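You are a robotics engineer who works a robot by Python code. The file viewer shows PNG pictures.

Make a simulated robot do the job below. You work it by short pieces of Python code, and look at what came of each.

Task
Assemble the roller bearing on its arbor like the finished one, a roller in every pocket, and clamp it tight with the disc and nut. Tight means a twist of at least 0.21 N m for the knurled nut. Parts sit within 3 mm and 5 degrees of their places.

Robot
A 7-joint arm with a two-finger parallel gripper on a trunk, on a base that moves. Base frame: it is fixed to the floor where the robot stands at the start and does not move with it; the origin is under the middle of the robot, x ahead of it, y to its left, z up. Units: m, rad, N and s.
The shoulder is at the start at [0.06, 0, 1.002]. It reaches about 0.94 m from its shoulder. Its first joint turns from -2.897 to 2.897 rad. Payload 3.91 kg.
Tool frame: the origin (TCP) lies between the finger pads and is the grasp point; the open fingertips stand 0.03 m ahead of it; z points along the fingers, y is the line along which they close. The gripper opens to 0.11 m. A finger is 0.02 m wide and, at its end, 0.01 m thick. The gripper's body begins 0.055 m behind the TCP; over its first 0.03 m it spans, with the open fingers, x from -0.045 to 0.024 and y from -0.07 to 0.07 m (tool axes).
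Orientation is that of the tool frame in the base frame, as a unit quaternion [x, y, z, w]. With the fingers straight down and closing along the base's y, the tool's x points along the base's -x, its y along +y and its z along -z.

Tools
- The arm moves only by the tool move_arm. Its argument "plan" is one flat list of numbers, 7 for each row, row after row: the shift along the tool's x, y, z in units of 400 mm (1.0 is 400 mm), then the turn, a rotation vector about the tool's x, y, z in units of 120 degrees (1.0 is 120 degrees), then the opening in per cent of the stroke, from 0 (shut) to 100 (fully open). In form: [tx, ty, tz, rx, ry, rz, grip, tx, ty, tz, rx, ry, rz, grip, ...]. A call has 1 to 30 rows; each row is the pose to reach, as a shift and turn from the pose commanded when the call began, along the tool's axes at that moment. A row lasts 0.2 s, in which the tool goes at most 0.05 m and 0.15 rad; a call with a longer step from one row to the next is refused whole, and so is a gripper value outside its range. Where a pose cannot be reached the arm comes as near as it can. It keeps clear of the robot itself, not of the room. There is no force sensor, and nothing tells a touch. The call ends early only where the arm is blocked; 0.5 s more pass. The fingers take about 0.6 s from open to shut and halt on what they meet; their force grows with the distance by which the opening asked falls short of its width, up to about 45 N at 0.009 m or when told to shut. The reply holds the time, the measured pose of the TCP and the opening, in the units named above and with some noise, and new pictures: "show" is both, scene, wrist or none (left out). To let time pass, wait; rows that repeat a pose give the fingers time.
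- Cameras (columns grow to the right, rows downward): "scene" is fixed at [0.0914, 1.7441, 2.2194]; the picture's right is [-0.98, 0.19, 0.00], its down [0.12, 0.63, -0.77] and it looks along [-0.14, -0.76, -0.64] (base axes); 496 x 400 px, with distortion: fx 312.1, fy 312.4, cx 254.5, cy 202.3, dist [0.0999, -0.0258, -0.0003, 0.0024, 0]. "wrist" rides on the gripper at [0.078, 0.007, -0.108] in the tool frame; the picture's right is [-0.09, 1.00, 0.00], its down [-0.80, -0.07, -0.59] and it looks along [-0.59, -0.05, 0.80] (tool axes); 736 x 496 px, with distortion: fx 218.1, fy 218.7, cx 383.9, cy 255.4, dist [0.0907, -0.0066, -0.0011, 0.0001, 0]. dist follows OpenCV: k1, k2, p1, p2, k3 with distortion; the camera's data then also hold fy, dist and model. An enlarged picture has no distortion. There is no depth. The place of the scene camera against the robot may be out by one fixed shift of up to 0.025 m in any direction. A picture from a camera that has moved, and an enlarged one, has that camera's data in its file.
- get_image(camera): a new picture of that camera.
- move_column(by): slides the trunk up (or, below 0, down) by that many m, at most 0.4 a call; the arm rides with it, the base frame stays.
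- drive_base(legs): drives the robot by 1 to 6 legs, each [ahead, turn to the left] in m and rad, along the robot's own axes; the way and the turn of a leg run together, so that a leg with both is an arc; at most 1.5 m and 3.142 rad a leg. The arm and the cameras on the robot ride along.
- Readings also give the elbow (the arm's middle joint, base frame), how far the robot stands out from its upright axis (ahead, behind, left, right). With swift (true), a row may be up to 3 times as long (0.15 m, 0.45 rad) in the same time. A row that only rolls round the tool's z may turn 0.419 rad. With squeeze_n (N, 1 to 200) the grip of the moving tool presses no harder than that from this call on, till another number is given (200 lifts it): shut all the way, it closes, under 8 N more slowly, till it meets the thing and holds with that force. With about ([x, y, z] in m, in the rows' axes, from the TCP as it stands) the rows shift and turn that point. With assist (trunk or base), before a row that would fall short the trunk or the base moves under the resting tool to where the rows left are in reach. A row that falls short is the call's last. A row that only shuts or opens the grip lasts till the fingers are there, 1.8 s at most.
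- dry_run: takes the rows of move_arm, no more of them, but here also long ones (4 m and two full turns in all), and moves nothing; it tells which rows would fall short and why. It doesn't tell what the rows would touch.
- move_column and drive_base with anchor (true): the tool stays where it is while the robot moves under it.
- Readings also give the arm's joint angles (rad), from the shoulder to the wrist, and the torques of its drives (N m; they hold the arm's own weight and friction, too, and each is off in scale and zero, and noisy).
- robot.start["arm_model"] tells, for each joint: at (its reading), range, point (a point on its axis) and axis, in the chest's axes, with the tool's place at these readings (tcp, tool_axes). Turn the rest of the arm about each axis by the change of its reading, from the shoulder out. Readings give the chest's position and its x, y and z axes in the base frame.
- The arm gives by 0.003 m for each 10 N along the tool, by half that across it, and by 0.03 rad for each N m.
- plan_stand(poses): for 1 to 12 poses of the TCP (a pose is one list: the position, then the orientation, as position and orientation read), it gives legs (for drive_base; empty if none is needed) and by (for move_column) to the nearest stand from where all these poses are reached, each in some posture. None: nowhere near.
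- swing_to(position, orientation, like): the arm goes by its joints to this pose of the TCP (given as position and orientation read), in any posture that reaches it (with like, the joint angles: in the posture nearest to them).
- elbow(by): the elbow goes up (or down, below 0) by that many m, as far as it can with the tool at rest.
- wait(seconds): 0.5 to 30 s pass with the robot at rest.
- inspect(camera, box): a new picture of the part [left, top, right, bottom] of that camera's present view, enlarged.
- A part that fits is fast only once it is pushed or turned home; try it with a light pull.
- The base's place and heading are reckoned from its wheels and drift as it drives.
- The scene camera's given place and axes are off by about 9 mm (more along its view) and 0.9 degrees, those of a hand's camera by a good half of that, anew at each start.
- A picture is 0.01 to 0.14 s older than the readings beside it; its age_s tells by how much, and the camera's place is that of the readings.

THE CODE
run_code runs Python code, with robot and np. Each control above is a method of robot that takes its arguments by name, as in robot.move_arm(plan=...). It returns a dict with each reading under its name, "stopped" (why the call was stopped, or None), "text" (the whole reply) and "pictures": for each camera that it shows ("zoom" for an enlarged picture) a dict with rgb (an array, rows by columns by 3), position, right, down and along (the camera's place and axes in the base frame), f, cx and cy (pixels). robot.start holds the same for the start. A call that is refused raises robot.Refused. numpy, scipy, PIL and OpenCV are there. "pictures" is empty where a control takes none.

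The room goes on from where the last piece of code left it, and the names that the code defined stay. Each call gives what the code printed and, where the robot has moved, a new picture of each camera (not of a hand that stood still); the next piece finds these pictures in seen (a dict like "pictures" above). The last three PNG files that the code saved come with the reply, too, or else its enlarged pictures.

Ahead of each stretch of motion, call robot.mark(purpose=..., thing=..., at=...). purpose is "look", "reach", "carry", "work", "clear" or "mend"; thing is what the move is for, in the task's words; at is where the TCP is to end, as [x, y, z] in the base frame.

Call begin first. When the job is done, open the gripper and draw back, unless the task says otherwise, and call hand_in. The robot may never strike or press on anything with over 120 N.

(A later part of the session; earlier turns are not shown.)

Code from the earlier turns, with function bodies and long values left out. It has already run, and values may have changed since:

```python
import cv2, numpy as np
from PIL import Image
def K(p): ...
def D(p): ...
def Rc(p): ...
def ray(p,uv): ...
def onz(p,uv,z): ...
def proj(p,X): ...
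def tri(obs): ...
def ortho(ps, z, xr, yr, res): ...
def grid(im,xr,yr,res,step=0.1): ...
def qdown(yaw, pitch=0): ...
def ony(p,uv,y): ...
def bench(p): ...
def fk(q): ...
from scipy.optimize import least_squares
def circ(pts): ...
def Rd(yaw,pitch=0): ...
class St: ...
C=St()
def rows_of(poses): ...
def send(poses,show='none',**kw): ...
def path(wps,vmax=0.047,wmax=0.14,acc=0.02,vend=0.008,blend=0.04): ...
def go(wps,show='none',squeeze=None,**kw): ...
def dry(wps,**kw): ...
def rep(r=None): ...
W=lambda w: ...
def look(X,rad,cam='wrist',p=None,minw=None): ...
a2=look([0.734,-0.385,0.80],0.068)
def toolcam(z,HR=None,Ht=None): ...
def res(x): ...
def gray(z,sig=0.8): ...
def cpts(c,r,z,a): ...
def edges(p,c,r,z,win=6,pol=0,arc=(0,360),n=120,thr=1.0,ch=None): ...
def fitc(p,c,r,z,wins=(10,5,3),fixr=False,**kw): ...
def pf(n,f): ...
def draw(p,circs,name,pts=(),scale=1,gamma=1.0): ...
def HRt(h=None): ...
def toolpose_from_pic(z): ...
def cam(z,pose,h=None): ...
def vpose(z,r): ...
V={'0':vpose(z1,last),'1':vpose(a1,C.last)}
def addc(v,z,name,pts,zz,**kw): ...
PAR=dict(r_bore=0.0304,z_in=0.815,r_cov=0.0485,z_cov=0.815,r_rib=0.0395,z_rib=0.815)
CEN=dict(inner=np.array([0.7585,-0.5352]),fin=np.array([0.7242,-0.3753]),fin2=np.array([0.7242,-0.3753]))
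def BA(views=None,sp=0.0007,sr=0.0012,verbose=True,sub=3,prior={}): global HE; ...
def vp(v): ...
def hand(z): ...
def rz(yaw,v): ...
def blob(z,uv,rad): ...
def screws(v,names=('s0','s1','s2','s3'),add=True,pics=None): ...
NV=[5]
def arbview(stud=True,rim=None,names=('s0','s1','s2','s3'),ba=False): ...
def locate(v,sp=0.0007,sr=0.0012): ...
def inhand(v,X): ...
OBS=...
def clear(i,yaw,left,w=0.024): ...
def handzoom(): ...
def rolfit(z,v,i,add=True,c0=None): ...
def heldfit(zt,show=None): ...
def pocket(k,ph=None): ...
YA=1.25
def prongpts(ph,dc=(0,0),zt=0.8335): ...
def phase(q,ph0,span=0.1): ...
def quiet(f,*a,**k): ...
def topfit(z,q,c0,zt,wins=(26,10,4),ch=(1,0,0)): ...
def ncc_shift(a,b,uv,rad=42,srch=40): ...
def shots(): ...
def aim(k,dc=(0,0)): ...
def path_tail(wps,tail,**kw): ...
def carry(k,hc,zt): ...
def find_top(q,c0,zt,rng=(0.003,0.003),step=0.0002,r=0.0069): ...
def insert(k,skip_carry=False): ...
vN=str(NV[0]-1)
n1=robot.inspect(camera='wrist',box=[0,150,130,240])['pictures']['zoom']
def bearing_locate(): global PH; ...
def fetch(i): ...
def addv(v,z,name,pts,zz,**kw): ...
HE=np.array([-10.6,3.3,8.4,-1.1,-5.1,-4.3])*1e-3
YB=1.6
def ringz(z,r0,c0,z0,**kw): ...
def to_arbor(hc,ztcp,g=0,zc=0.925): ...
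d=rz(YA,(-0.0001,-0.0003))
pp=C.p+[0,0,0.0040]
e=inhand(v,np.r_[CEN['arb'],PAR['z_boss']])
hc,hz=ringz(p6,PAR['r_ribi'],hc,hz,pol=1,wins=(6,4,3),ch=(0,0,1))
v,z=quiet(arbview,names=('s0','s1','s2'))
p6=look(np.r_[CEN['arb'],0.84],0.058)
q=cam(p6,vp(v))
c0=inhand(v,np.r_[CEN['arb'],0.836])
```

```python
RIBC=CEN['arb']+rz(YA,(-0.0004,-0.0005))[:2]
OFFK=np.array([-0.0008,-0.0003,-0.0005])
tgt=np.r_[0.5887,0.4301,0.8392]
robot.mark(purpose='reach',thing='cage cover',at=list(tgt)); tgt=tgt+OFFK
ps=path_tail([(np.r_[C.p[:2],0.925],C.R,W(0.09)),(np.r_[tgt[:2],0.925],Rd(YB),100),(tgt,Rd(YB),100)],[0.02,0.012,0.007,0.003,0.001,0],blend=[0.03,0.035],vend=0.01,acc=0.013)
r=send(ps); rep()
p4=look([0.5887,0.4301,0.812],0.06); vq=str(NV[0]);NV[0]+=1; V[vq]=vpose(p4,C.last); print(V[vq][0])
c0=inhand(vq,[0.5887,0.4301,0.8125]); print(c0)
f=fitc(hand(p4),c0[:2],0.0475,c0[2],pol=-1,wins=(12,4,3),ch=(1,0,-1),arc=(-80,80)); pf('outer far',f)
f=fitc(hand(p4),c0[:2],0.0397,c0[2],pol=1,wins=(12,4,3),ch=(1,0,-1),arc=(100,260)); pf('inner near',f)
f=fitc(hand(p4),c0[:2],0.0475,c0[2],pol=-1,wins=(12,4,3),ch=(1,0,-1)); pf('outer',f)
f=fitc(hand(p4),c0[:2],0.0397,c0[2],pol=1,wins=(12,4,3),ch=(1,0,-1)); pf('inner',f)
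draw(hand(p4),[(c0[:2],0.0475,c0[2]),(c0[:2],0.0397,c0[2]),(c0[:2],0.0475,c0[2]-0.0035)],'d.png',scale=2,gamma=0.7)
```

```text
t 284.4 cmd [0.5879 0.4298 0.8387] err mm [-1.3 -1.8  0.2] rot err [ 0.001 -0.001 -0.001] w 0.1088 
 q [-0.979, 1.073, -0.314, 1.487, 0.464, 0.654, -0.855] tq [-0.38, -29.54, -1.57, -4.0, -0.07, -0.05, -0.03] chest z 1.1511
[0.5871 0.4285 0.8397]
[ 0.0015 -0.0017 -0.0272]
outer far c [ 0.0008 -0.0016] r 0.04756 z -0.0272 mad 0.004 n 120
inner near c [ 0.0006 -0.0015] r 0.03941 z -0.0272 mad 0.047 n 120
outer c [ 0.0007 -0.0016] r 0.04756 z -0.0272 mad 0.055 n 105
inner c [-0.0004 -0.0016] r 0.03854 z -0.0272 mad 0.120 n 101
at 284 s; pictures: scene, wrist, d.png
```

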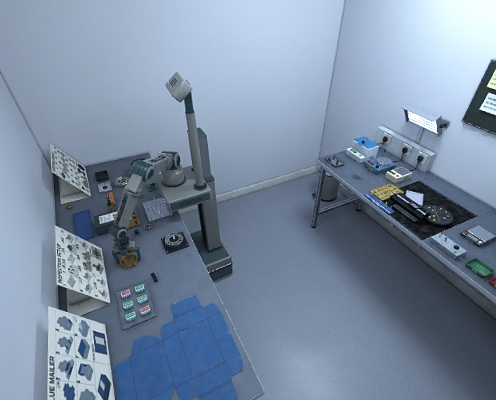

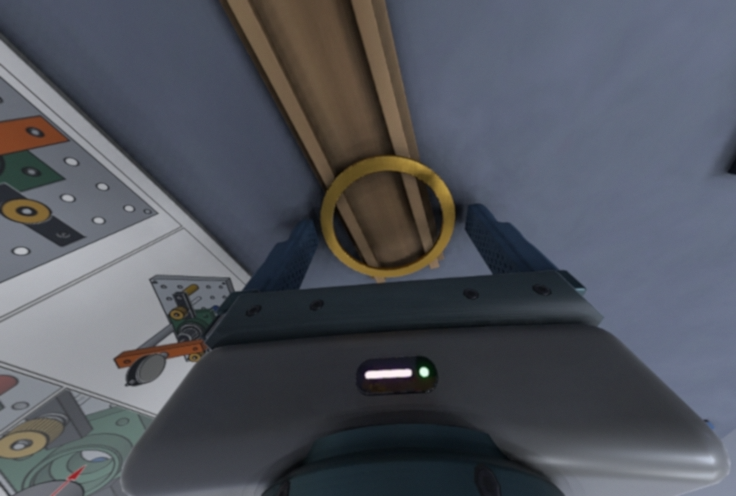

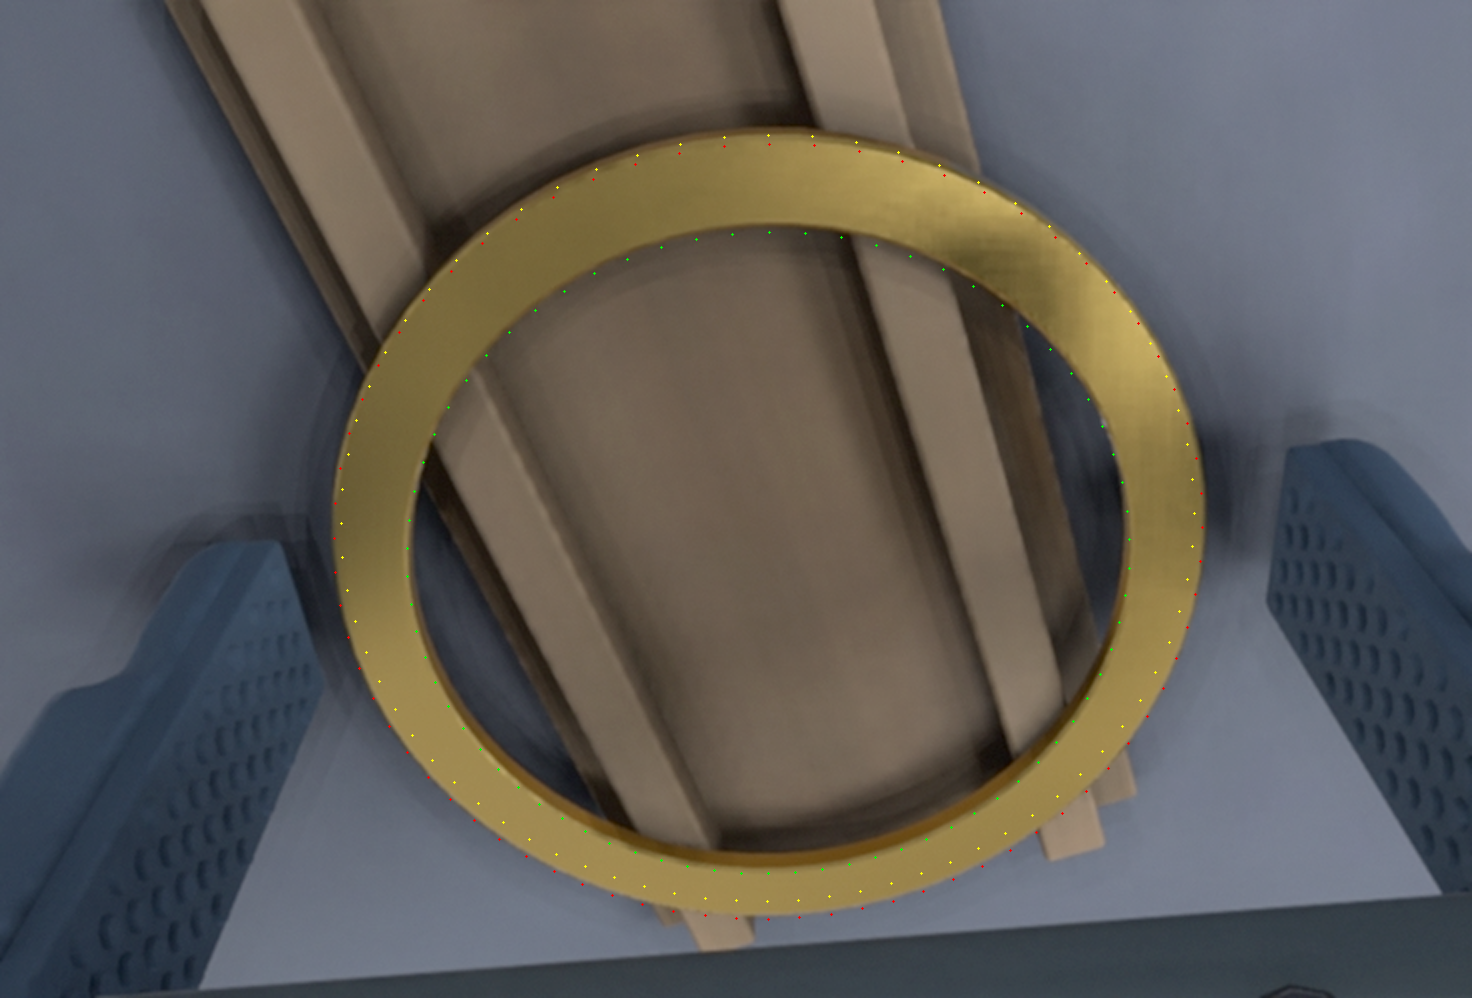

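```python
pp=C.p+rz(YB,(0,-0.001))
r=send([(pp,C.R,W(0.103)),(pp,C.R,0)],squeeze_n=16); print('w',r['width'])
def covfit(z,c0,z0):
    e1_=edges(hand(z),c0,0.0475,z0,win=6,pol=-1,ch=(1,0,-1),arc=(-75,75),n=80); e2_=edges(hand(z),c0,0.0394,z0,win=6,pol=1,ch=(1,0,-1),arc=(110,250),n=80)
    def f(x): return np.r_[np.linalg.norm(onz(hand(z),e1_,x[2])[:,:2]-x[:2],axis=1)-0.0475,np.linalg.norm(onz(hand(z),e2_,x[2])[:,:2]-x[:2],axis=1)-0.0394]*1e3
    s=least_squares(f,np.r_[c0,z0],loss='cauchy',f_scale=0.1,x_scale=1e-3); print('cover in hand',np.round(s.x*1e3,2),'mad %.3f'%np.median(np.abs(s.fun)),len(s.fun)); return s.x[:2],s.x[2]
p5=look([0.5887,0.4301,0.812],0.06); hc,hz=covfit(p5,(0.0007,0),-0.0271)
assert 0.092<r['width']<0.096
robot.mark(purpose='carry',thing='cage cover',at=[0.331,0.331,0.868])
to_arbor(hc-rz(-YA,RIBC-CEN['arb'])[:2],0.8715)
v,z=arbview(names=('s0','s1','s2')); print('arbor in hand',inhand(v,np.r_[CEN['arb'],PAR['z_boss']]),'rib',inhand(v,np.r_[RIBC,0.836]))
p6=look(np.r_[CEN['arb'],0.84],0.06); hc,hz=covfit(p6,hc,hz)
c0=inhand(v,np.r_[RIBC,0.836]); rc,rzz=ringz(p6,PAR['r_ribi'],c0[:2],c0[2],pol=1,wins=(6,4,3),ch=(0,0,1))
draw(hand(p6),[(hc,0.0394,hz),(hc,0.0475,hz),(rc,0.039,rzz),(rc,0.0299,rzz)],'d.png',scale=2,gamma=0.7)
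```

```text
w 0.0945
cover in hand [  0.4   -0.14 -26.48] mad 0.033 160
t 289.9 cmd [0.3307 0.3304 0.8698] err mm [1.8 0.4 1.8] rot err [-0.001  0.002  0.003] w 0.0945 
 q [-1.47, 0.771, -0.295, 2.142, 0.7, 0.323, -0.377] tq [-0.54, -21.63, -1.02, -2.33, -0.08, -0.04, -0.03] chest z 1.1513
s0 d mm [0.79 0.55] r 2.69 mad 0.052 n 24
s1 d mm [0.62 0.76] r 2.54 mad 0.065 n 24
s2 d mm [0.52 0.57] r 2.52 mad 0.027 n 24
stud c [0.3317 0.332 ] r 0.00399 z 0.8630 mad 0.019 n 34
view 61 adj [ 0.2  0.4  0.7 -0.6 -0.5 -0.3] tool [0.3323 0.3297 0.8712] true-cmd mm [ 1.7 -0.7  1.4] rms 0.109
arbor in hand [ 0.0012  0.0016 -0.035 ] rib [ 0.0008  0.0011 -0.0352]
cover in hand [  0.35  -0.13 -26.39] mad 0.050 159
in hand c [0.58 0.92] z -34.59 mad 0.098 n 112
at 290 s; pictures: scene, wrist, d.png
```

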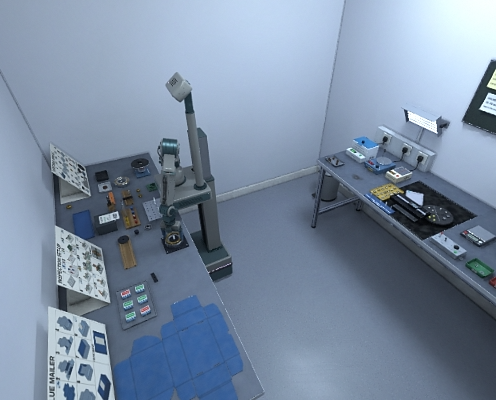

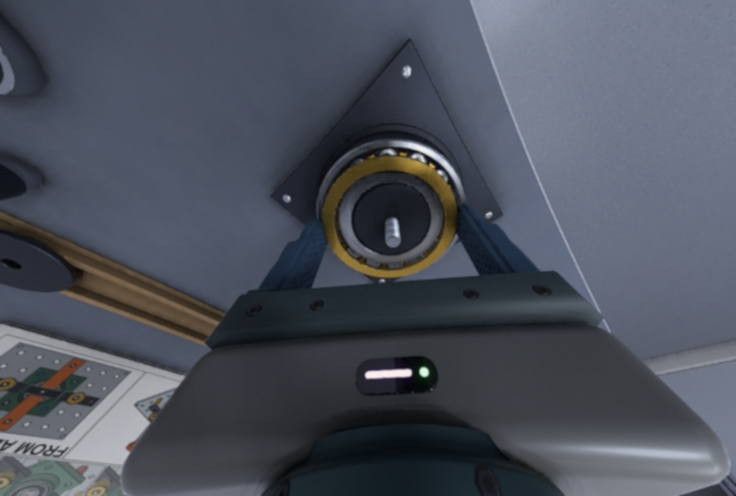

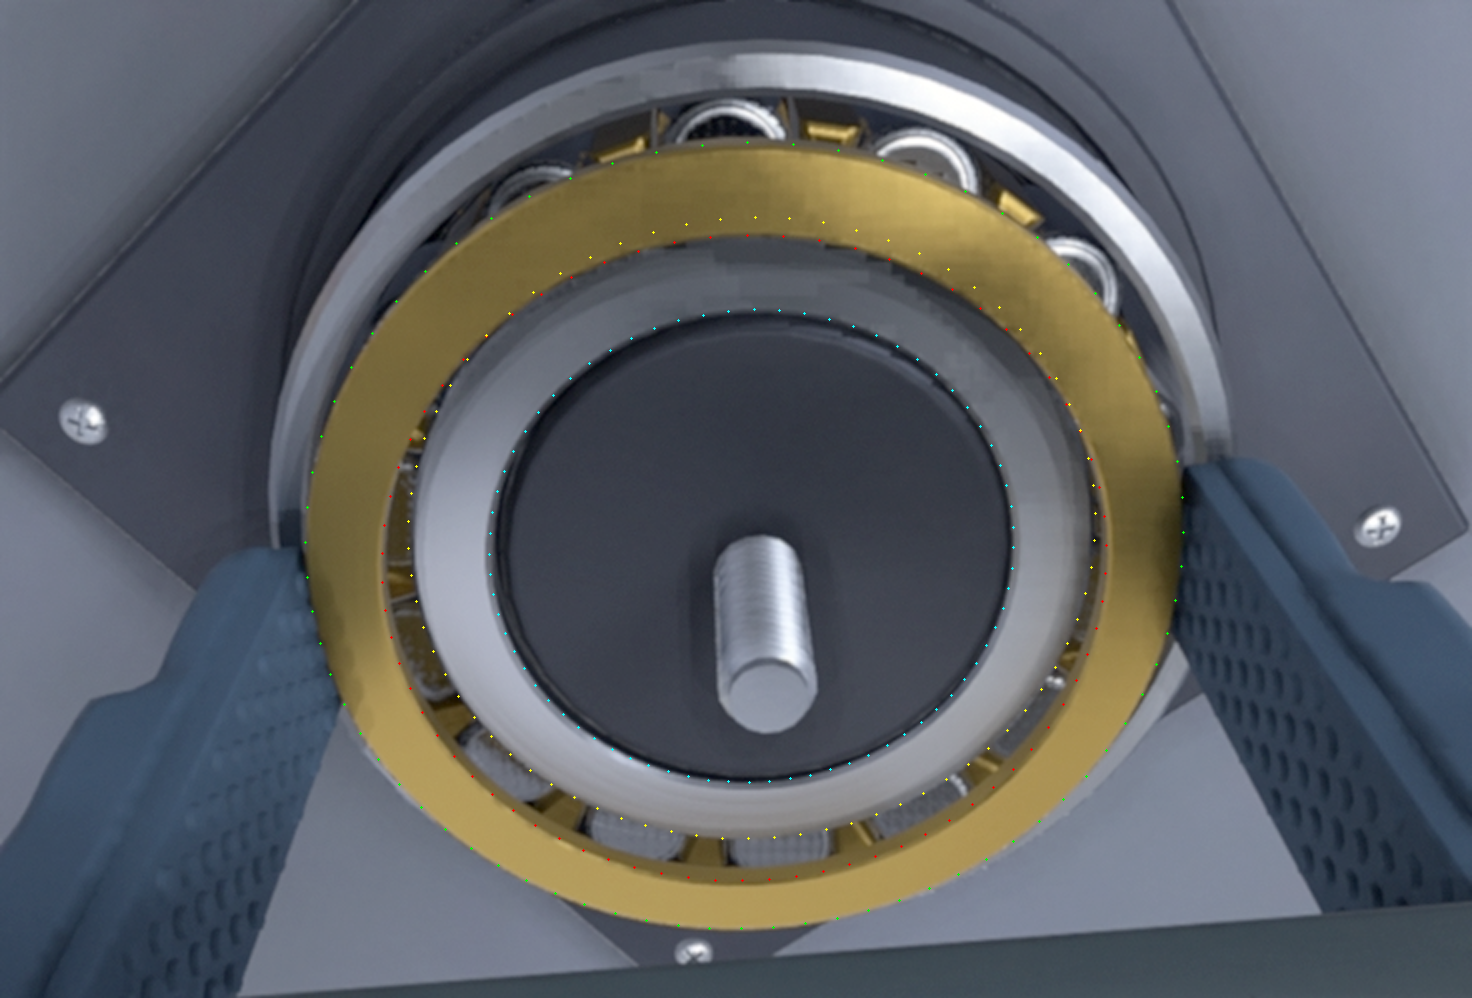

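```python
d=rz(YA,(0.0002,0.0009))
r=send([(C.p+d+[0,0,-0.0034*f_],C.R,0) for f_ in (0.4,0.8,1.0)]); rep()
def covcheck():
    global p6
    v,z=quiet(arbview,names=('s0','s1','s2')); print('tool',vp(v)[0],'rib',inhand(v,np.r_[RIBC,0.836]))
    p6=look(np.r_[CEN['arb'],0.84],0.06); c0=inhand(v,np.r_[RIBC,0.836]); rc,rzz=ringz(p6,PAR['r_ribi'],c0[:2],c0[2],pol=1,wins=(6,4,3),ch=(0,0,1))
    return v,rc,rzz
v,rc,rzz=covcheck(); hc,hz=covfit(p6,hc,hz)
draw(hand(p6),[(hc,0.0394,hz),(hc,0.0475,hz),(rc,0.039,rzz),(rc,0.0299,rzz)],'d.png',scale=2,gamma=0.7)
```

```text
t 290.8 cmd [0.3299 0.3309 0.8664] err mm [-0.1 -1.4  0.4] rot err [-0.003  0.     0.003] w 0.0945 
 q [-1.47, 0.778, -0.291, 2.138, 0.702, 0.319, -0.375] tq [0.16, -19.94, -1.73, -2.05, -0.35, -0.25, -0.04] chest z 1.1514
tool [0.331  0.3301 0.8682] rib [ 0.0008 -0.0002 -0.0322]
in hand c [ 0.55 -0.33] z -31.66 mad 0.103 n 106
cover in hand [  0.38  -0.12 -26.48] mad 0.044 160
at 291 s; pictures: scene, wrist, d.png
```

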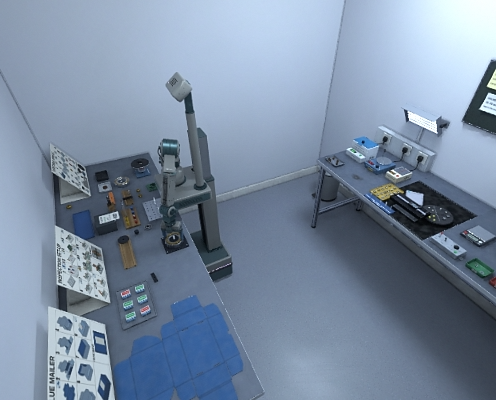

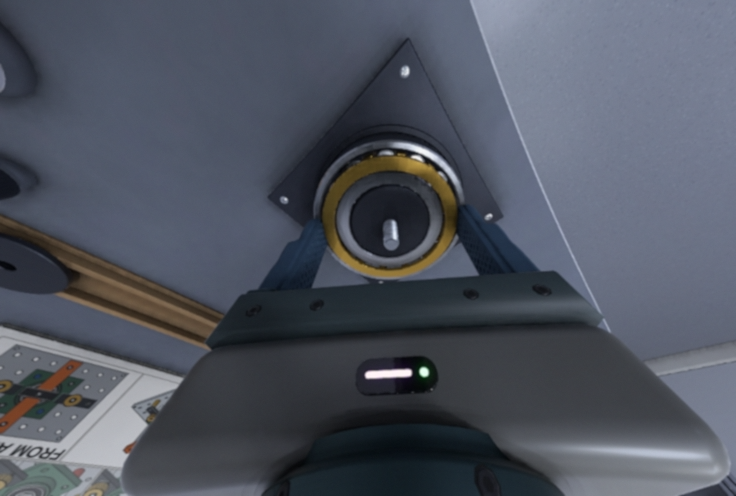

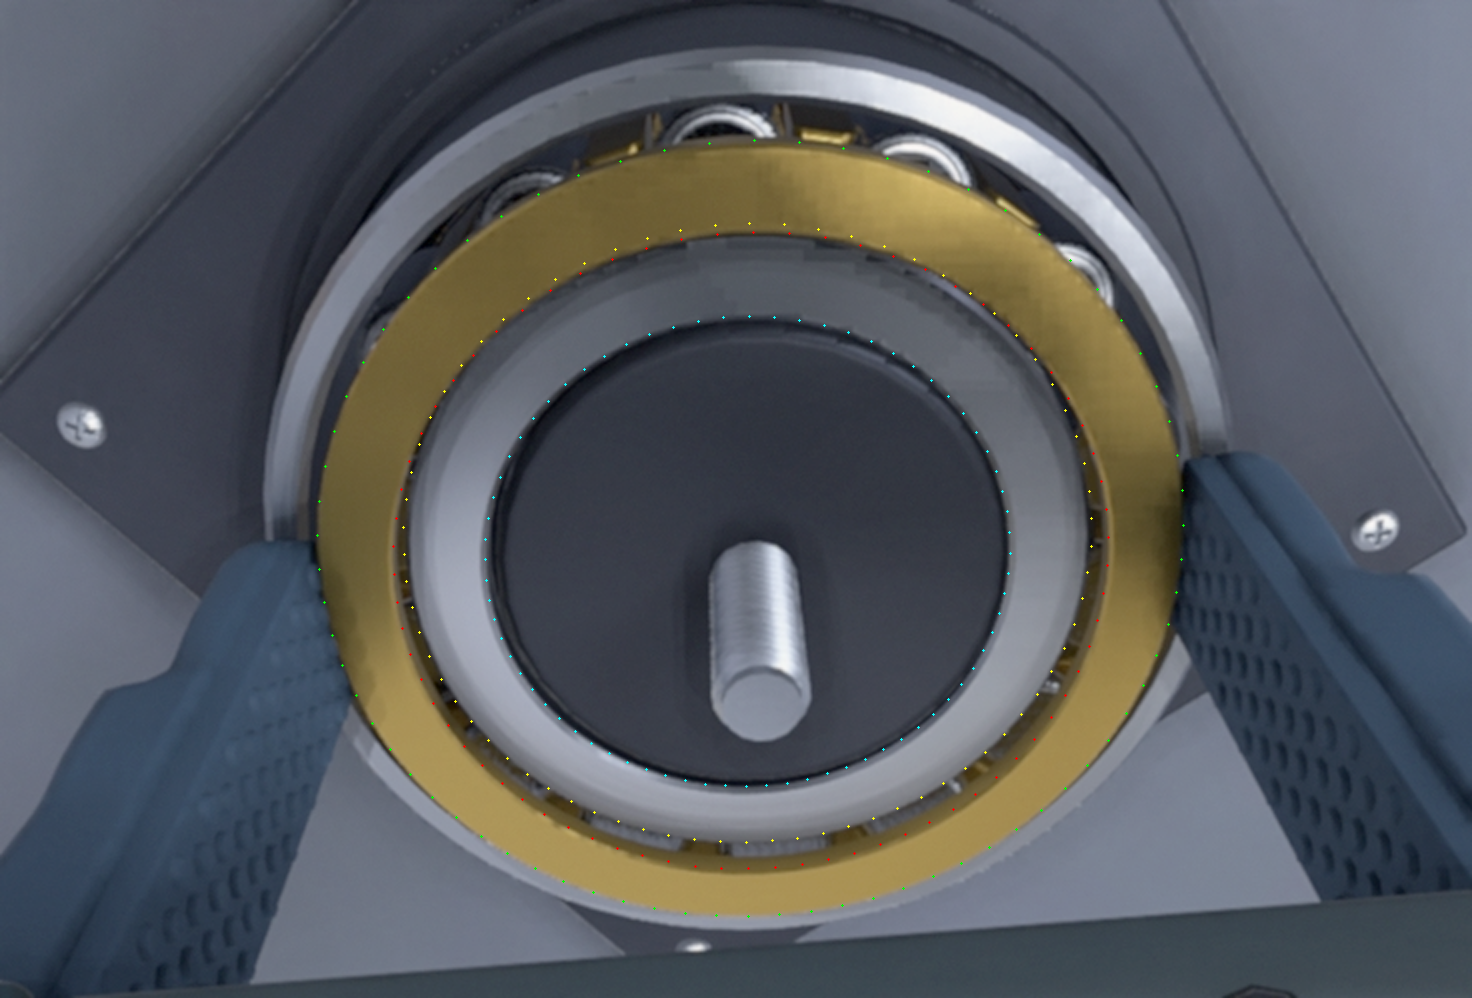

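```python
robot.mark(purpose='clear',thing='cage cover',at=[float(x) for x in C.p])
r=send([(C.p,C.R,W(0.103))]); rep()
v,rc,rzz=covcheck(); hc,hz=covfit(p6,rc,rzz)
draw(hand(p6),[(hc,0.0394,hz),(hc,0.0475,hz)],'d.png',scale=2,gamma=0.7)
```

```text
t 291.4 cmd [0.3299 0.3309 0.8664] err mm [ 1.2 -0.9  0.6] rot err [0.    0.    0.003] w 0.1026 
 q [-1.468, 0.778, -0.291, 2.138, 0.702, 0.318, -0.375] tq [-0.15, -20.29, -0.21, -2.13, -0.08, -0.06, -0.01] chest z 1.1513
tool [0.332  0.33   0.8683] rib [ 0.0006  0.0008 -0.0323]
in hand c [0.42 0.55] z -31.88 mad 0.096 n 105
cover in hand [  0.16   0.92 -30.68] mad 0.045 160
at 291 s; pictures: scene, wrist, d.png
```

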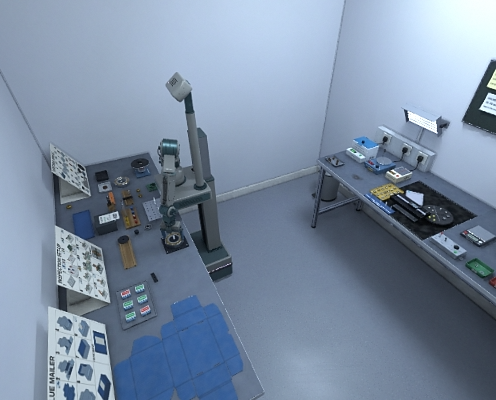

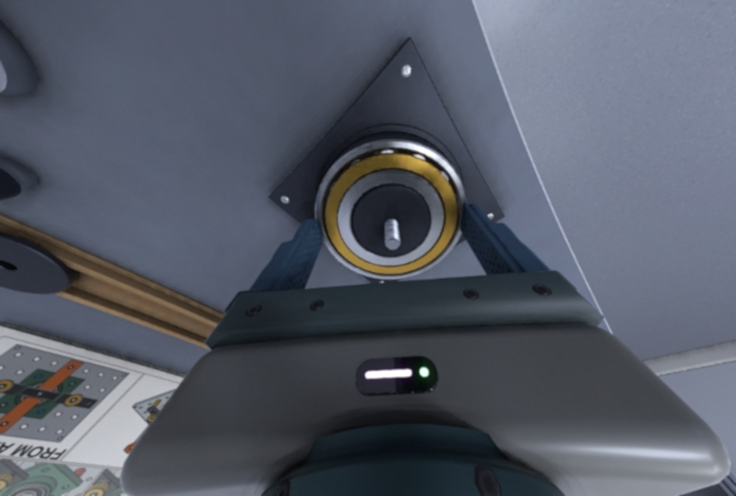

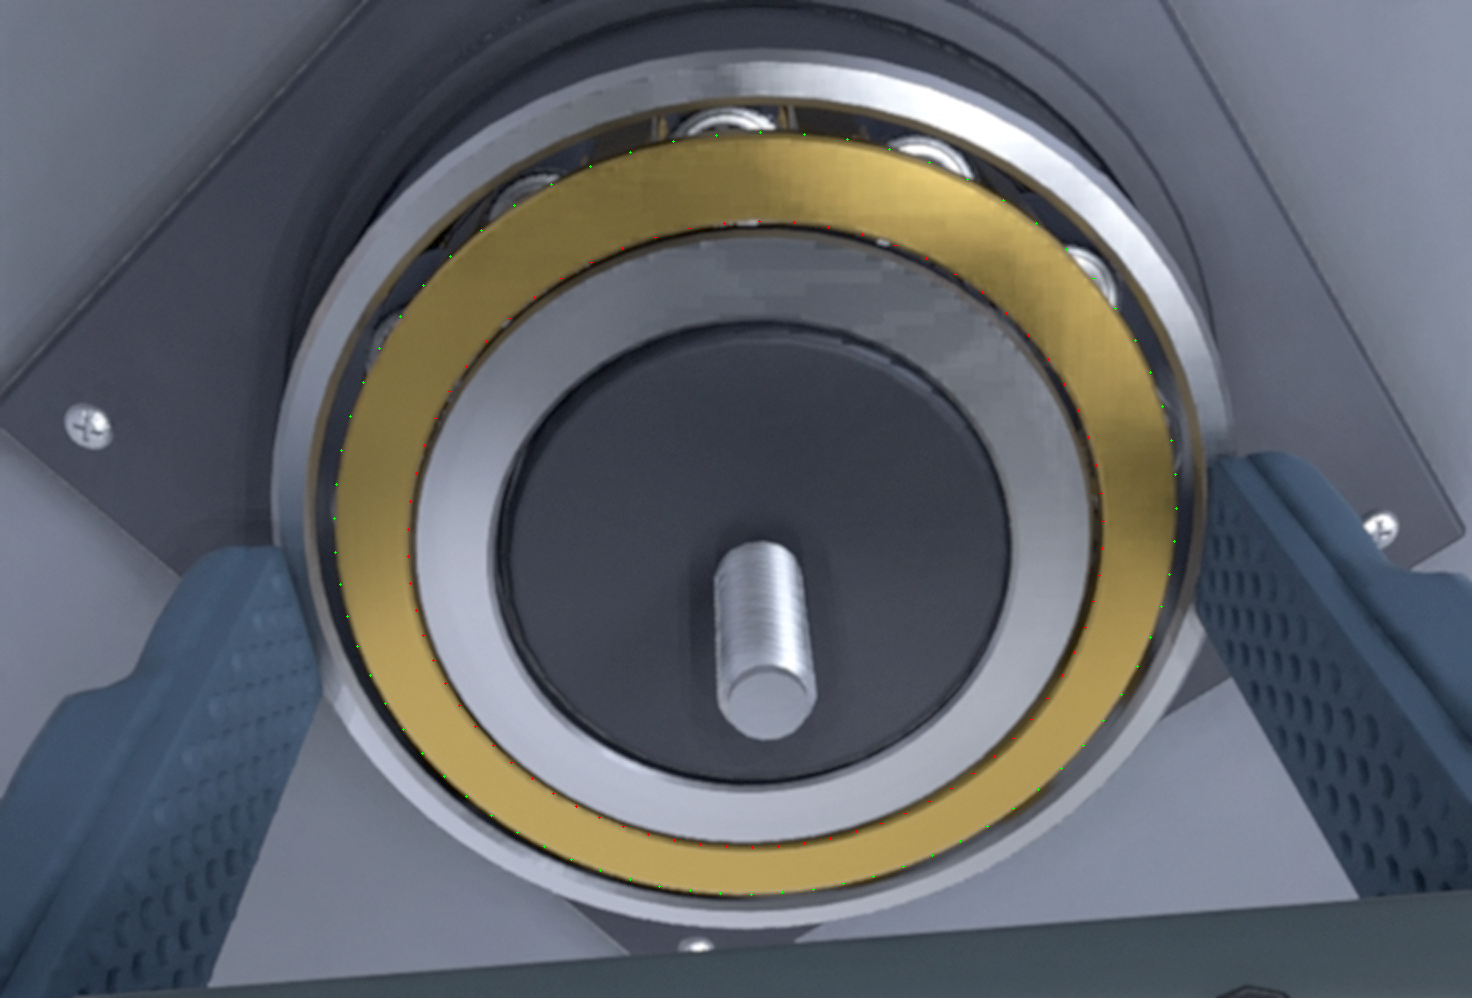

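```python
def levels(q,c0,z0):
    az=np.degrees(np.arctan2(*(np.array(c0)-q['position'][:2])[::-1]))
    far=(az-70,az+70); near=(az+110,az+250)
    E={'cov_o':(edges(q,c0,0.0475,z0,win=5,pol=-1,ch=(1,0,-1),arc=far,n=80),0.0475,2),'cov_i':(edges(q,c0,0.0394,z0,win=5,pol=1,ch=(1,0,-1),arc=near,n=80),0.0394,2),
       'rib_o':(edges(q,c0,0.039,z0,win=4,pol=-1,ch=(0,0,1),arc=far,n=80),0.0389,5),'rib_i':(edges(q,c0,0.03,z0,win=4,pol=1,ch=(0,0,1),arc=near,n=80),0.030,5),
       'out':(edges(q,c0,0.051,z0,win=3,pol=1,arc=(az-180,az+180),n=160,thr=1.5),0.051,8)}
    def f(x): return np.concatenate([np.linalg.norm(onz(q,e,x[i])[:,:2]-x[i-2:i],axis=1)-r for e,r,i in E.values()])*1e3
    s=least_squares(f,np.r_[c0,z0,c0,z0,c0,z0],loss='cauchy',f_scale=0.08,x_scale=1e-3); print(np.round(s.x.reshape(3,3)*1e3,2).tolist(),'mad %.3f'%np.median(np.abs(s.fun)))
levels(cam(a2,vp('1')),CEN['fin'],0.8263)
levels(cam(p6,vp(v)),CEN['arb'],0.8365)
q=cam(a2,vp('1')); o1=ortho([q],0.8263,(CEN['fin'][0]-0.06,CEN['fin'][0]+0.06),(CEN['fin'][1]-0.06,CEN['fin'][1]+0.06),0.00017)
q=cam(p6,vp(v)); o2=ortho([q],0.8365,(CEN['arb'][0]-0.06,CEN['arb'][0]+0.06),(CEN['arb'][1]-0.06,CEN['arb'][1]+0.06),0.00017)
n=min(o1.shape[0],o2.shape[0]); Image.fromarray((255*(np.hstack([o1[:n],o2[:n]])/255.)**0.7).astype(np.uint8)).save('d.png')
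```

```text
[[724.95, -384.04, 827.09], [725.06, -383.84, 826.86], [725.01, -383.77, 827.16]] mad 0.051
[[331.15, 330.43, 837.54], [331.43, 330.72, 836.46], [331.37, 330.88, 836.63]] mad 0.042
at 291 s; pictures: d.png
```

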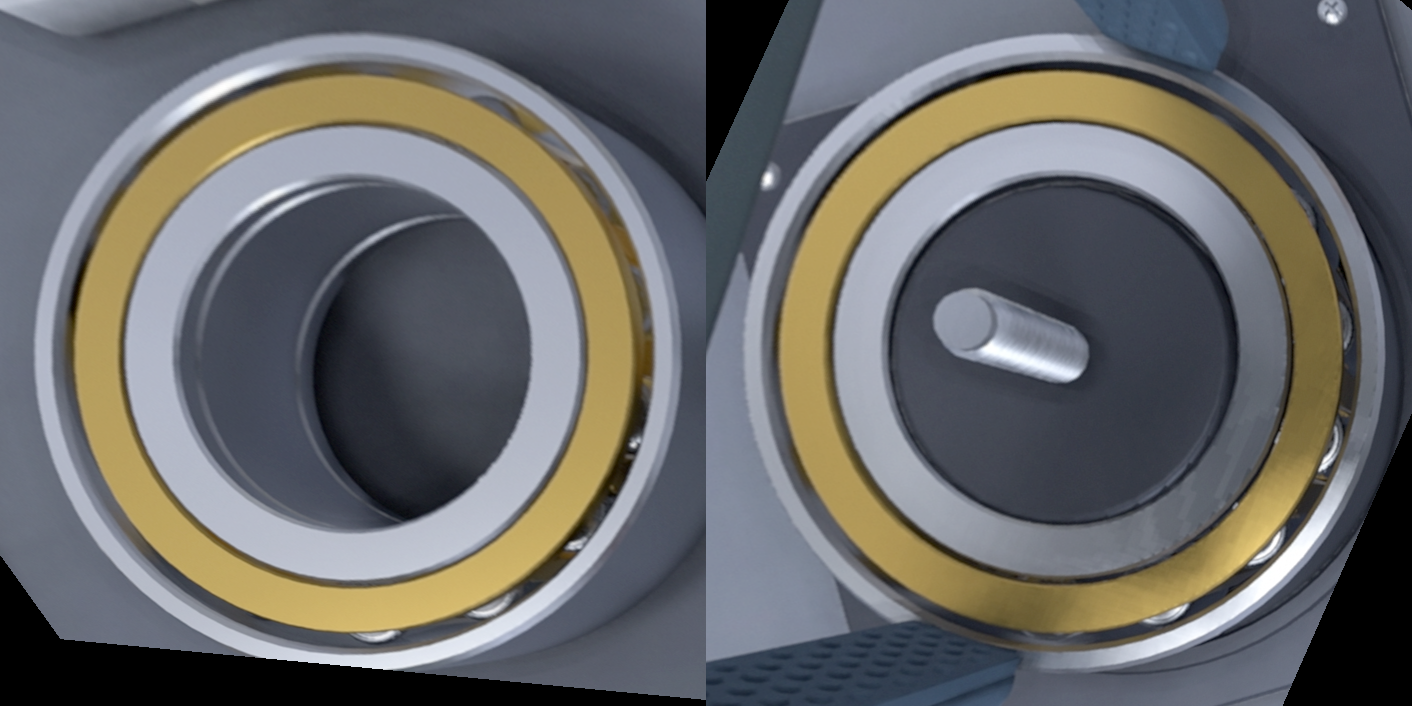

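```python
vA=v; pA=p6
tgt=np.r_[CEN['disc'],0.8396]
robot.mark(purpose='reach',thing='disc',at=list(tgt)); tgt=tgt+OFFK
ps=path_tail([(np.r_[C.p[:2],0.925],C.R,W(0.103)),(np.r_[tgt[:2],0.925],Rd(YB),W(0.084)),(tgt,Rd(YB),W(0.084))],[0.02,0.012,0.007,0.003,0.001,0],blend=[0.03,0.035],vend=0.01,acc=0.013)
r=send(ps); rep()
p4=look(np.r_[CEN['disc'],0.812],0.046); vq=str(NV[0]);NV[0]+=1; V[vq]=vpose(p4,C.last); print(V[vq][0])
c0=inhand(vq,np.r_[CEN['disc'],PAR['z_disc']]); print(c0)
hc,hz=ringz(p4,PAR['r_disc'],c0[:2],c0[2],pol=1,wins=(12,4,3),thr=0.3,arc=(-110,110))
draw(hand(p4),[(hc,0.034,hz),(hc,0.006,hz)],'d.png',scale=2,gamma=0.5)
pS=look(np.r_[CEN['arb'],0.836],0.06); Image.fromarray(pS['rgb']).save('e.png')
pN=look([0.569,0.204,0.82],0.03); Image.fromarray((255*(pN['rgb']/255.)**0.6).astype(np.uint8)).save('n.png')
```

```text
t 295.3 cmd [0.6406 0.2523 0.8391] err mm [ 0.  -1.8 -0. ] rot err [0.001 0.001 0.002] w 0.0834 
 q [-0.66, 0.899, -0.213, 1.923, 0.48, 0.37, -1.234] tq [-1.09, -25.51, -0.06, -2.57, -0.05, -0.02, 0.07] chest z 1.1512
[0.6408 0.2504 0.8398]
[ 0.0021 -0.0007 -0.0264]
in hand c [ 1.7  -0.36] z -26.52 mad 0.042 n 114
at 295 s; pictures: scene, wrist, d.png, e.png, n.png
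```

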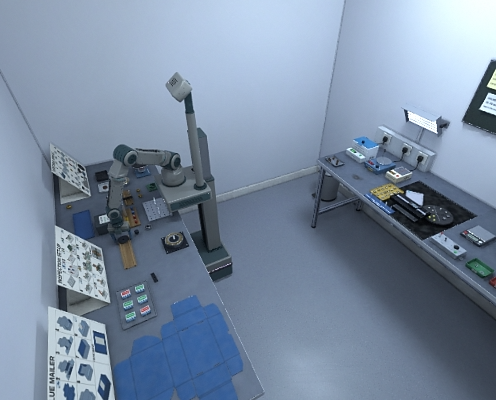

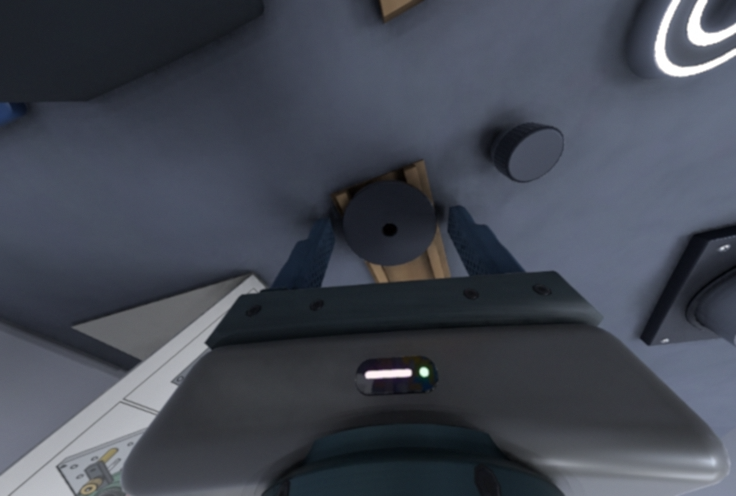

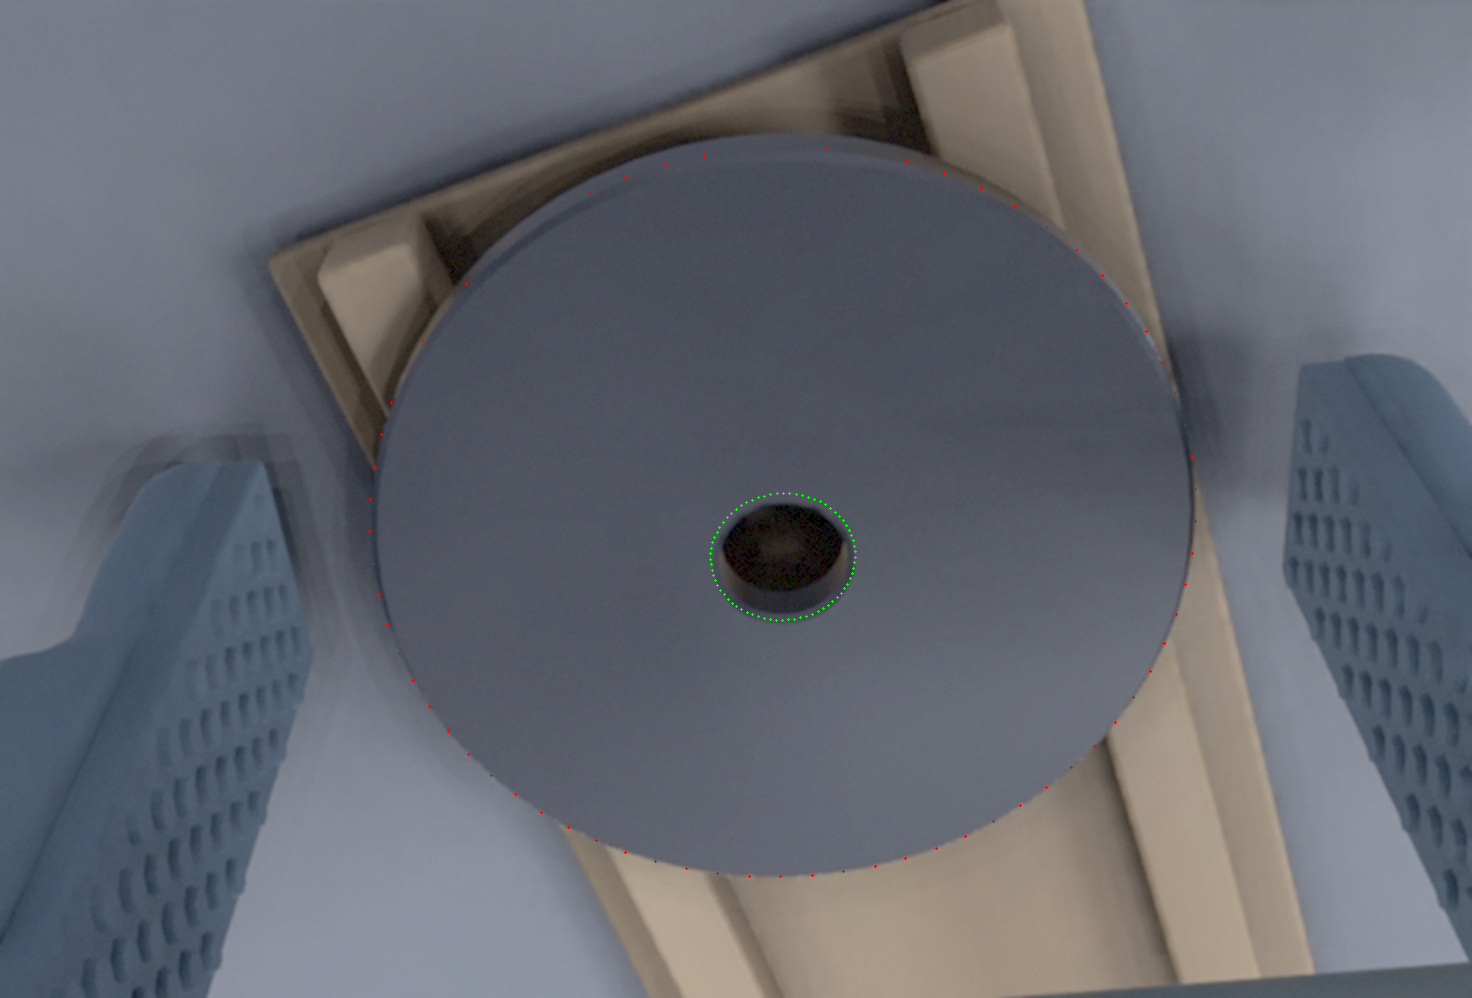

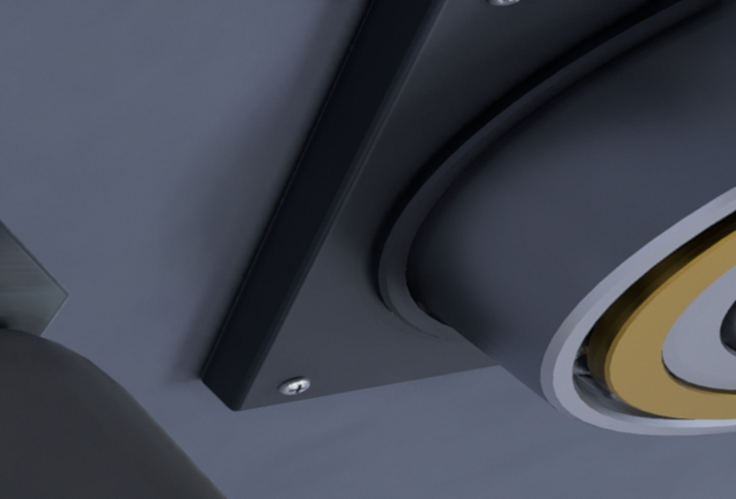

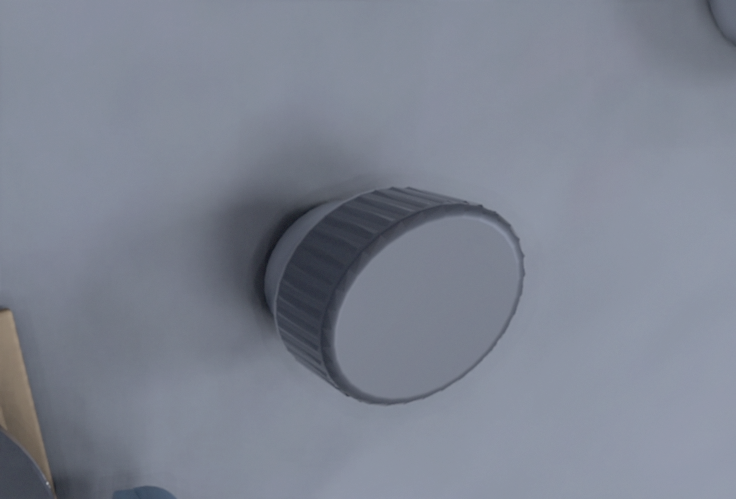

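```python
Image.fromarray((255*(pS['rgb'][170:450,520:736]/255.)**0.7).astype(np.uint8)).resize((864,1120),Image.BICUBIC).save('e.png')
q=cam(pS,vp(vq)); co_=np.array([0.33137,0.33088])
fo=fitc(q,co_,0.054,0.8366,pol=-1,wins=(14,5,3),fixr=True,arc=(-20,110),thr=1.5); pf('outer top face, outer edge',fo)
fi=fitc(q,fo['c'],0.051,0.8366,pol=1,wins=(4,3),fixr=True,arc=(-20,110),thr=1.5); pf('outer top face, inner edge',fi)
fc=fitc(q,fo['c'],0.0471,0.8366,pol=-1,wins=(12,5,3),fixr=True,arc=(-20,110),ch=(1,0,0),thr=1.5); pf('cover top face, outer edge',fc)
fr=fitc(q,fo['c'],0.0386,0.8366,pol=-1,wins=(12,5,3),fixr=True,arc=(-20,110),ch=(0,0,1),thr=1.5); pf('rib top face, outer edge',fr)
u=co_-q['position'][:2]; k=(q['position'][2]-0.8366)/np.linalg.norm(u); u/=np.linalg.norm(u)
for n_,f_,c_ in (('cover',fc,(0.33115,0.33043)),('rib',fr,(0.33143,0.33072))): print(n_,'above outer ring by mm',((f_['c']-(fo['c']+fi['c'])/2)-(np.array(c_)-co_))@u*k*1e3)
addv(vN,n1,('nut','r_nut','z_nut'),[(103,195),(150,149),(270,193),(372,305),(335,351),(200,310)],0.828,pol=0,wins=(4,3),thr=0.2)
addv(vq,pN,('nut','r_nut','z_nut'),[(334,330),(400,232),(470,214),(519,265),(470,358),(390,399)],0.828,pol=-1,wins=(4,3),thr=0.2)
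BA(prior=dict(r_rol=(0.00692,0.00006)),sub=4,verbose=False); print(CEN['nut'],PAR['r_nut'],PAR['z_nut'],CEN['arb'],PAR['z_stud'],HE*1e3)
q=cam(n1,vp(vN)); cn=CEN['nut']; zn=PAR['z_nut']
draw(q,[(cn,0.0135,zn-0.001),(cn,0.0135,zn-0.017),(cn,0.010,0.799),(cn,0.010,zn-0.018)],'d.png',scale=2,gamma=0.6)
```

```text
outer top face, outer edge c [0.3318 0.3306] r 0.05400 z 0.8366 mad 0.033 n 89
outer top face, inner edge c [0.3319 0.3307] r 0.05100 z 0.8366 mad 0.009 n 83
cover top face, outer edge c [0.3304 0.3315] r 0.04710 z 0.8366 mad 0.053 n 89
rib top face, outer edge c [0.3306 0.3312] r 0.03860 z 0.8366 mad 0.166 n 75
cover above outer ring by mm 0.5658724433963332
rib above outer ring by mm 0.5023611190322927
32 ('nut', 'r_nut', 'z_nut') c [0.5658 0.2076] r 0.01268 z 0.8280 mad 0.088 n 97
64 ('nut', 'r_nut', 'z_nut') c [0.5645 0.2077] r 0.01181 z 0.8280 mad 0.045 n 120
[0.5638 0.2081] 0.01216603017326884 0.8286302431475107 [0.3312 0.3313] 0.8627870016148593 [-12.3857   3.068    7.8097  -1.0429  -5.4316  -4.3744]
at 295 s; pictures: e.png, d.png
```

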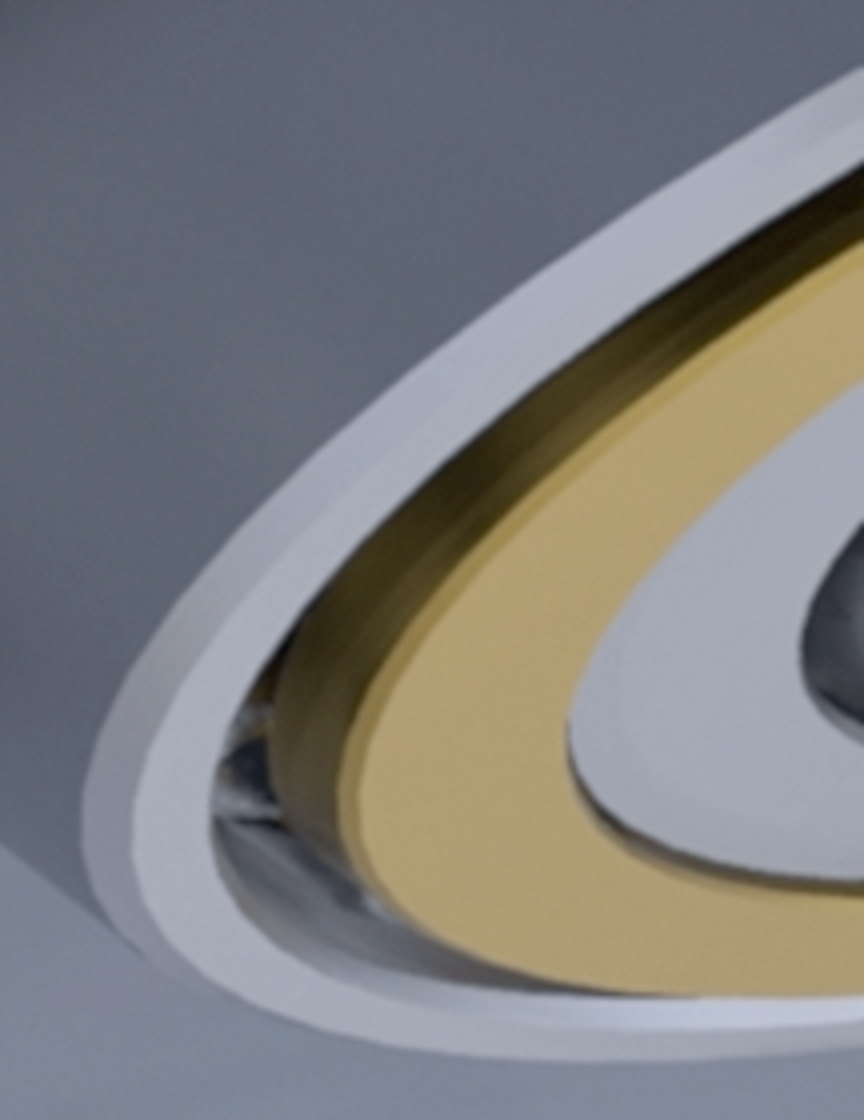

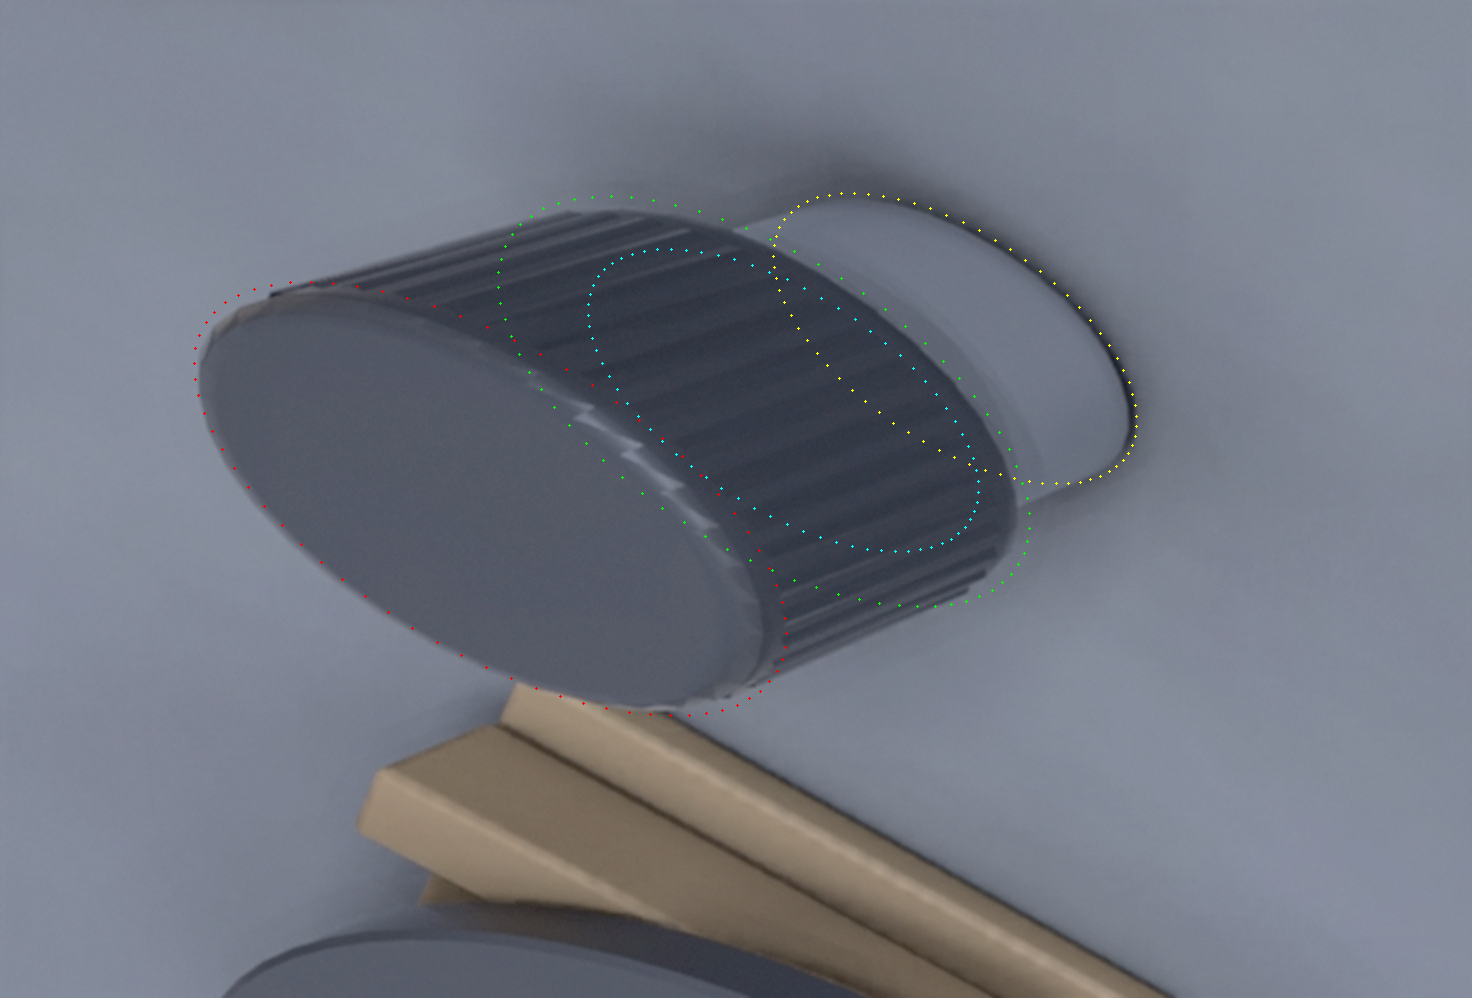

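```python
OBS[:]=[o for o in OBS if o[2][0]!='nut']; BA(prior=dict(r_rol=(0.00692,0.00006)),sub=4,verbose=False); print(HE*1e3,CEN['arb'])
robot.mark(purpose='reach',thing='disc',at=[float(x) for x in C.p])
r=send([(C.p,C.R,0)],squeeze_n=20); print('w',r['width'])
p5=look(np.r_[CEN['disc'],0.812],0.046); hc,hz=ringz(p5,PAR['r_disc'],(hc[0],0),hz,pol=1,wins=(8,4,3),thr=0.3,arc=(-75,75))
f=fitc(hand(p5),(0.0017,0),0.0053,-0.0268,pol=1,wins=(8,4,3),arc=(100,260),n=40,fixr=True,thr=0.3); pf('hole',f)
assert 0.065<r['width']<0.069
hc=np.array([f['c'][0],-0.0001])
robot.mark(purpose='carry',thing='disc',at=[0.331,0.33,0.868])
to_arbor(hc,0.8975,zc=0.935)
v,z=arbview(names=('s0','s1','s2'),stud=False); print('stud in hand',inhand(v,np.r_[CEN['arb'],PAR['z_stud']]))
p6=look(np.r_[CEN['arb'],0.86],0.05)
f=fitc(hand(p6),hc,0.0053,-0.0268,pol=0,wins=(4,3),arc=(100,260),n=40,fixr=True,thr=0.3); pf('hole',f)
draw(hand(p6),[(hc,0.034,-0.0268),(hc,0.0053,-0.0268),(inhand(v,np.r_[CEN['arb'],PAR['z_stud']])[:2],0.004,inhand(v,np.r_[CEN['arb'],PAR['z_stud']])[2])],'d.png',scale=2,gamma=0.6)
```

```text
[-10.7748   3.3018   8.054   -1.1353  -5.1566  -4.2893] [0.3311 0.3313]
w 0.0673
in hand c [ 1.05 -0.07] z -25.67 mad 0.048 n 115
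hole c [ 0.0019 -0.0001] r 0.00530 z -0.0268 mad 0.025 n 37
t 300.8 cmd [0.33   0.3296 0.8958] err mm [ 0.6 -0.2  0.8] rot err [-0.001  0.002  0.004] w 0.0673 
 q [-1.524, 0.714, -0.356, 2.155, 0.661, 0.382, -0.335] tq [-0.53, -21.99, -1.57, -2.74, -0.09, -0.08, 0.03] chest z 1.1508
s0 d mm [0.54 0.23] r 2.67 mad 0.037 n 24
s1 d mm [0.18 0.3 ] r 2.52 mad 0.053 n 24
s2 d mm [0.29 0.1 ] r 2.52 mad 0.025 n 24
view 65 adj [ 0.1  0.3 -0.4 -0.3 -0.1 -0.4] tool [0.3311 0.3294 0.8965] true-cmd mm [ 1.2 -0.2  0.7] rms 0.112
stud in hand [ 0.0019  0.0006 -0.0336]
hole c [ 0.0019 -0.0001] r 0.00530 z -0.0268 mad 0.078 n 32
at 301 s; pictures: scene, wrist, d.png
```

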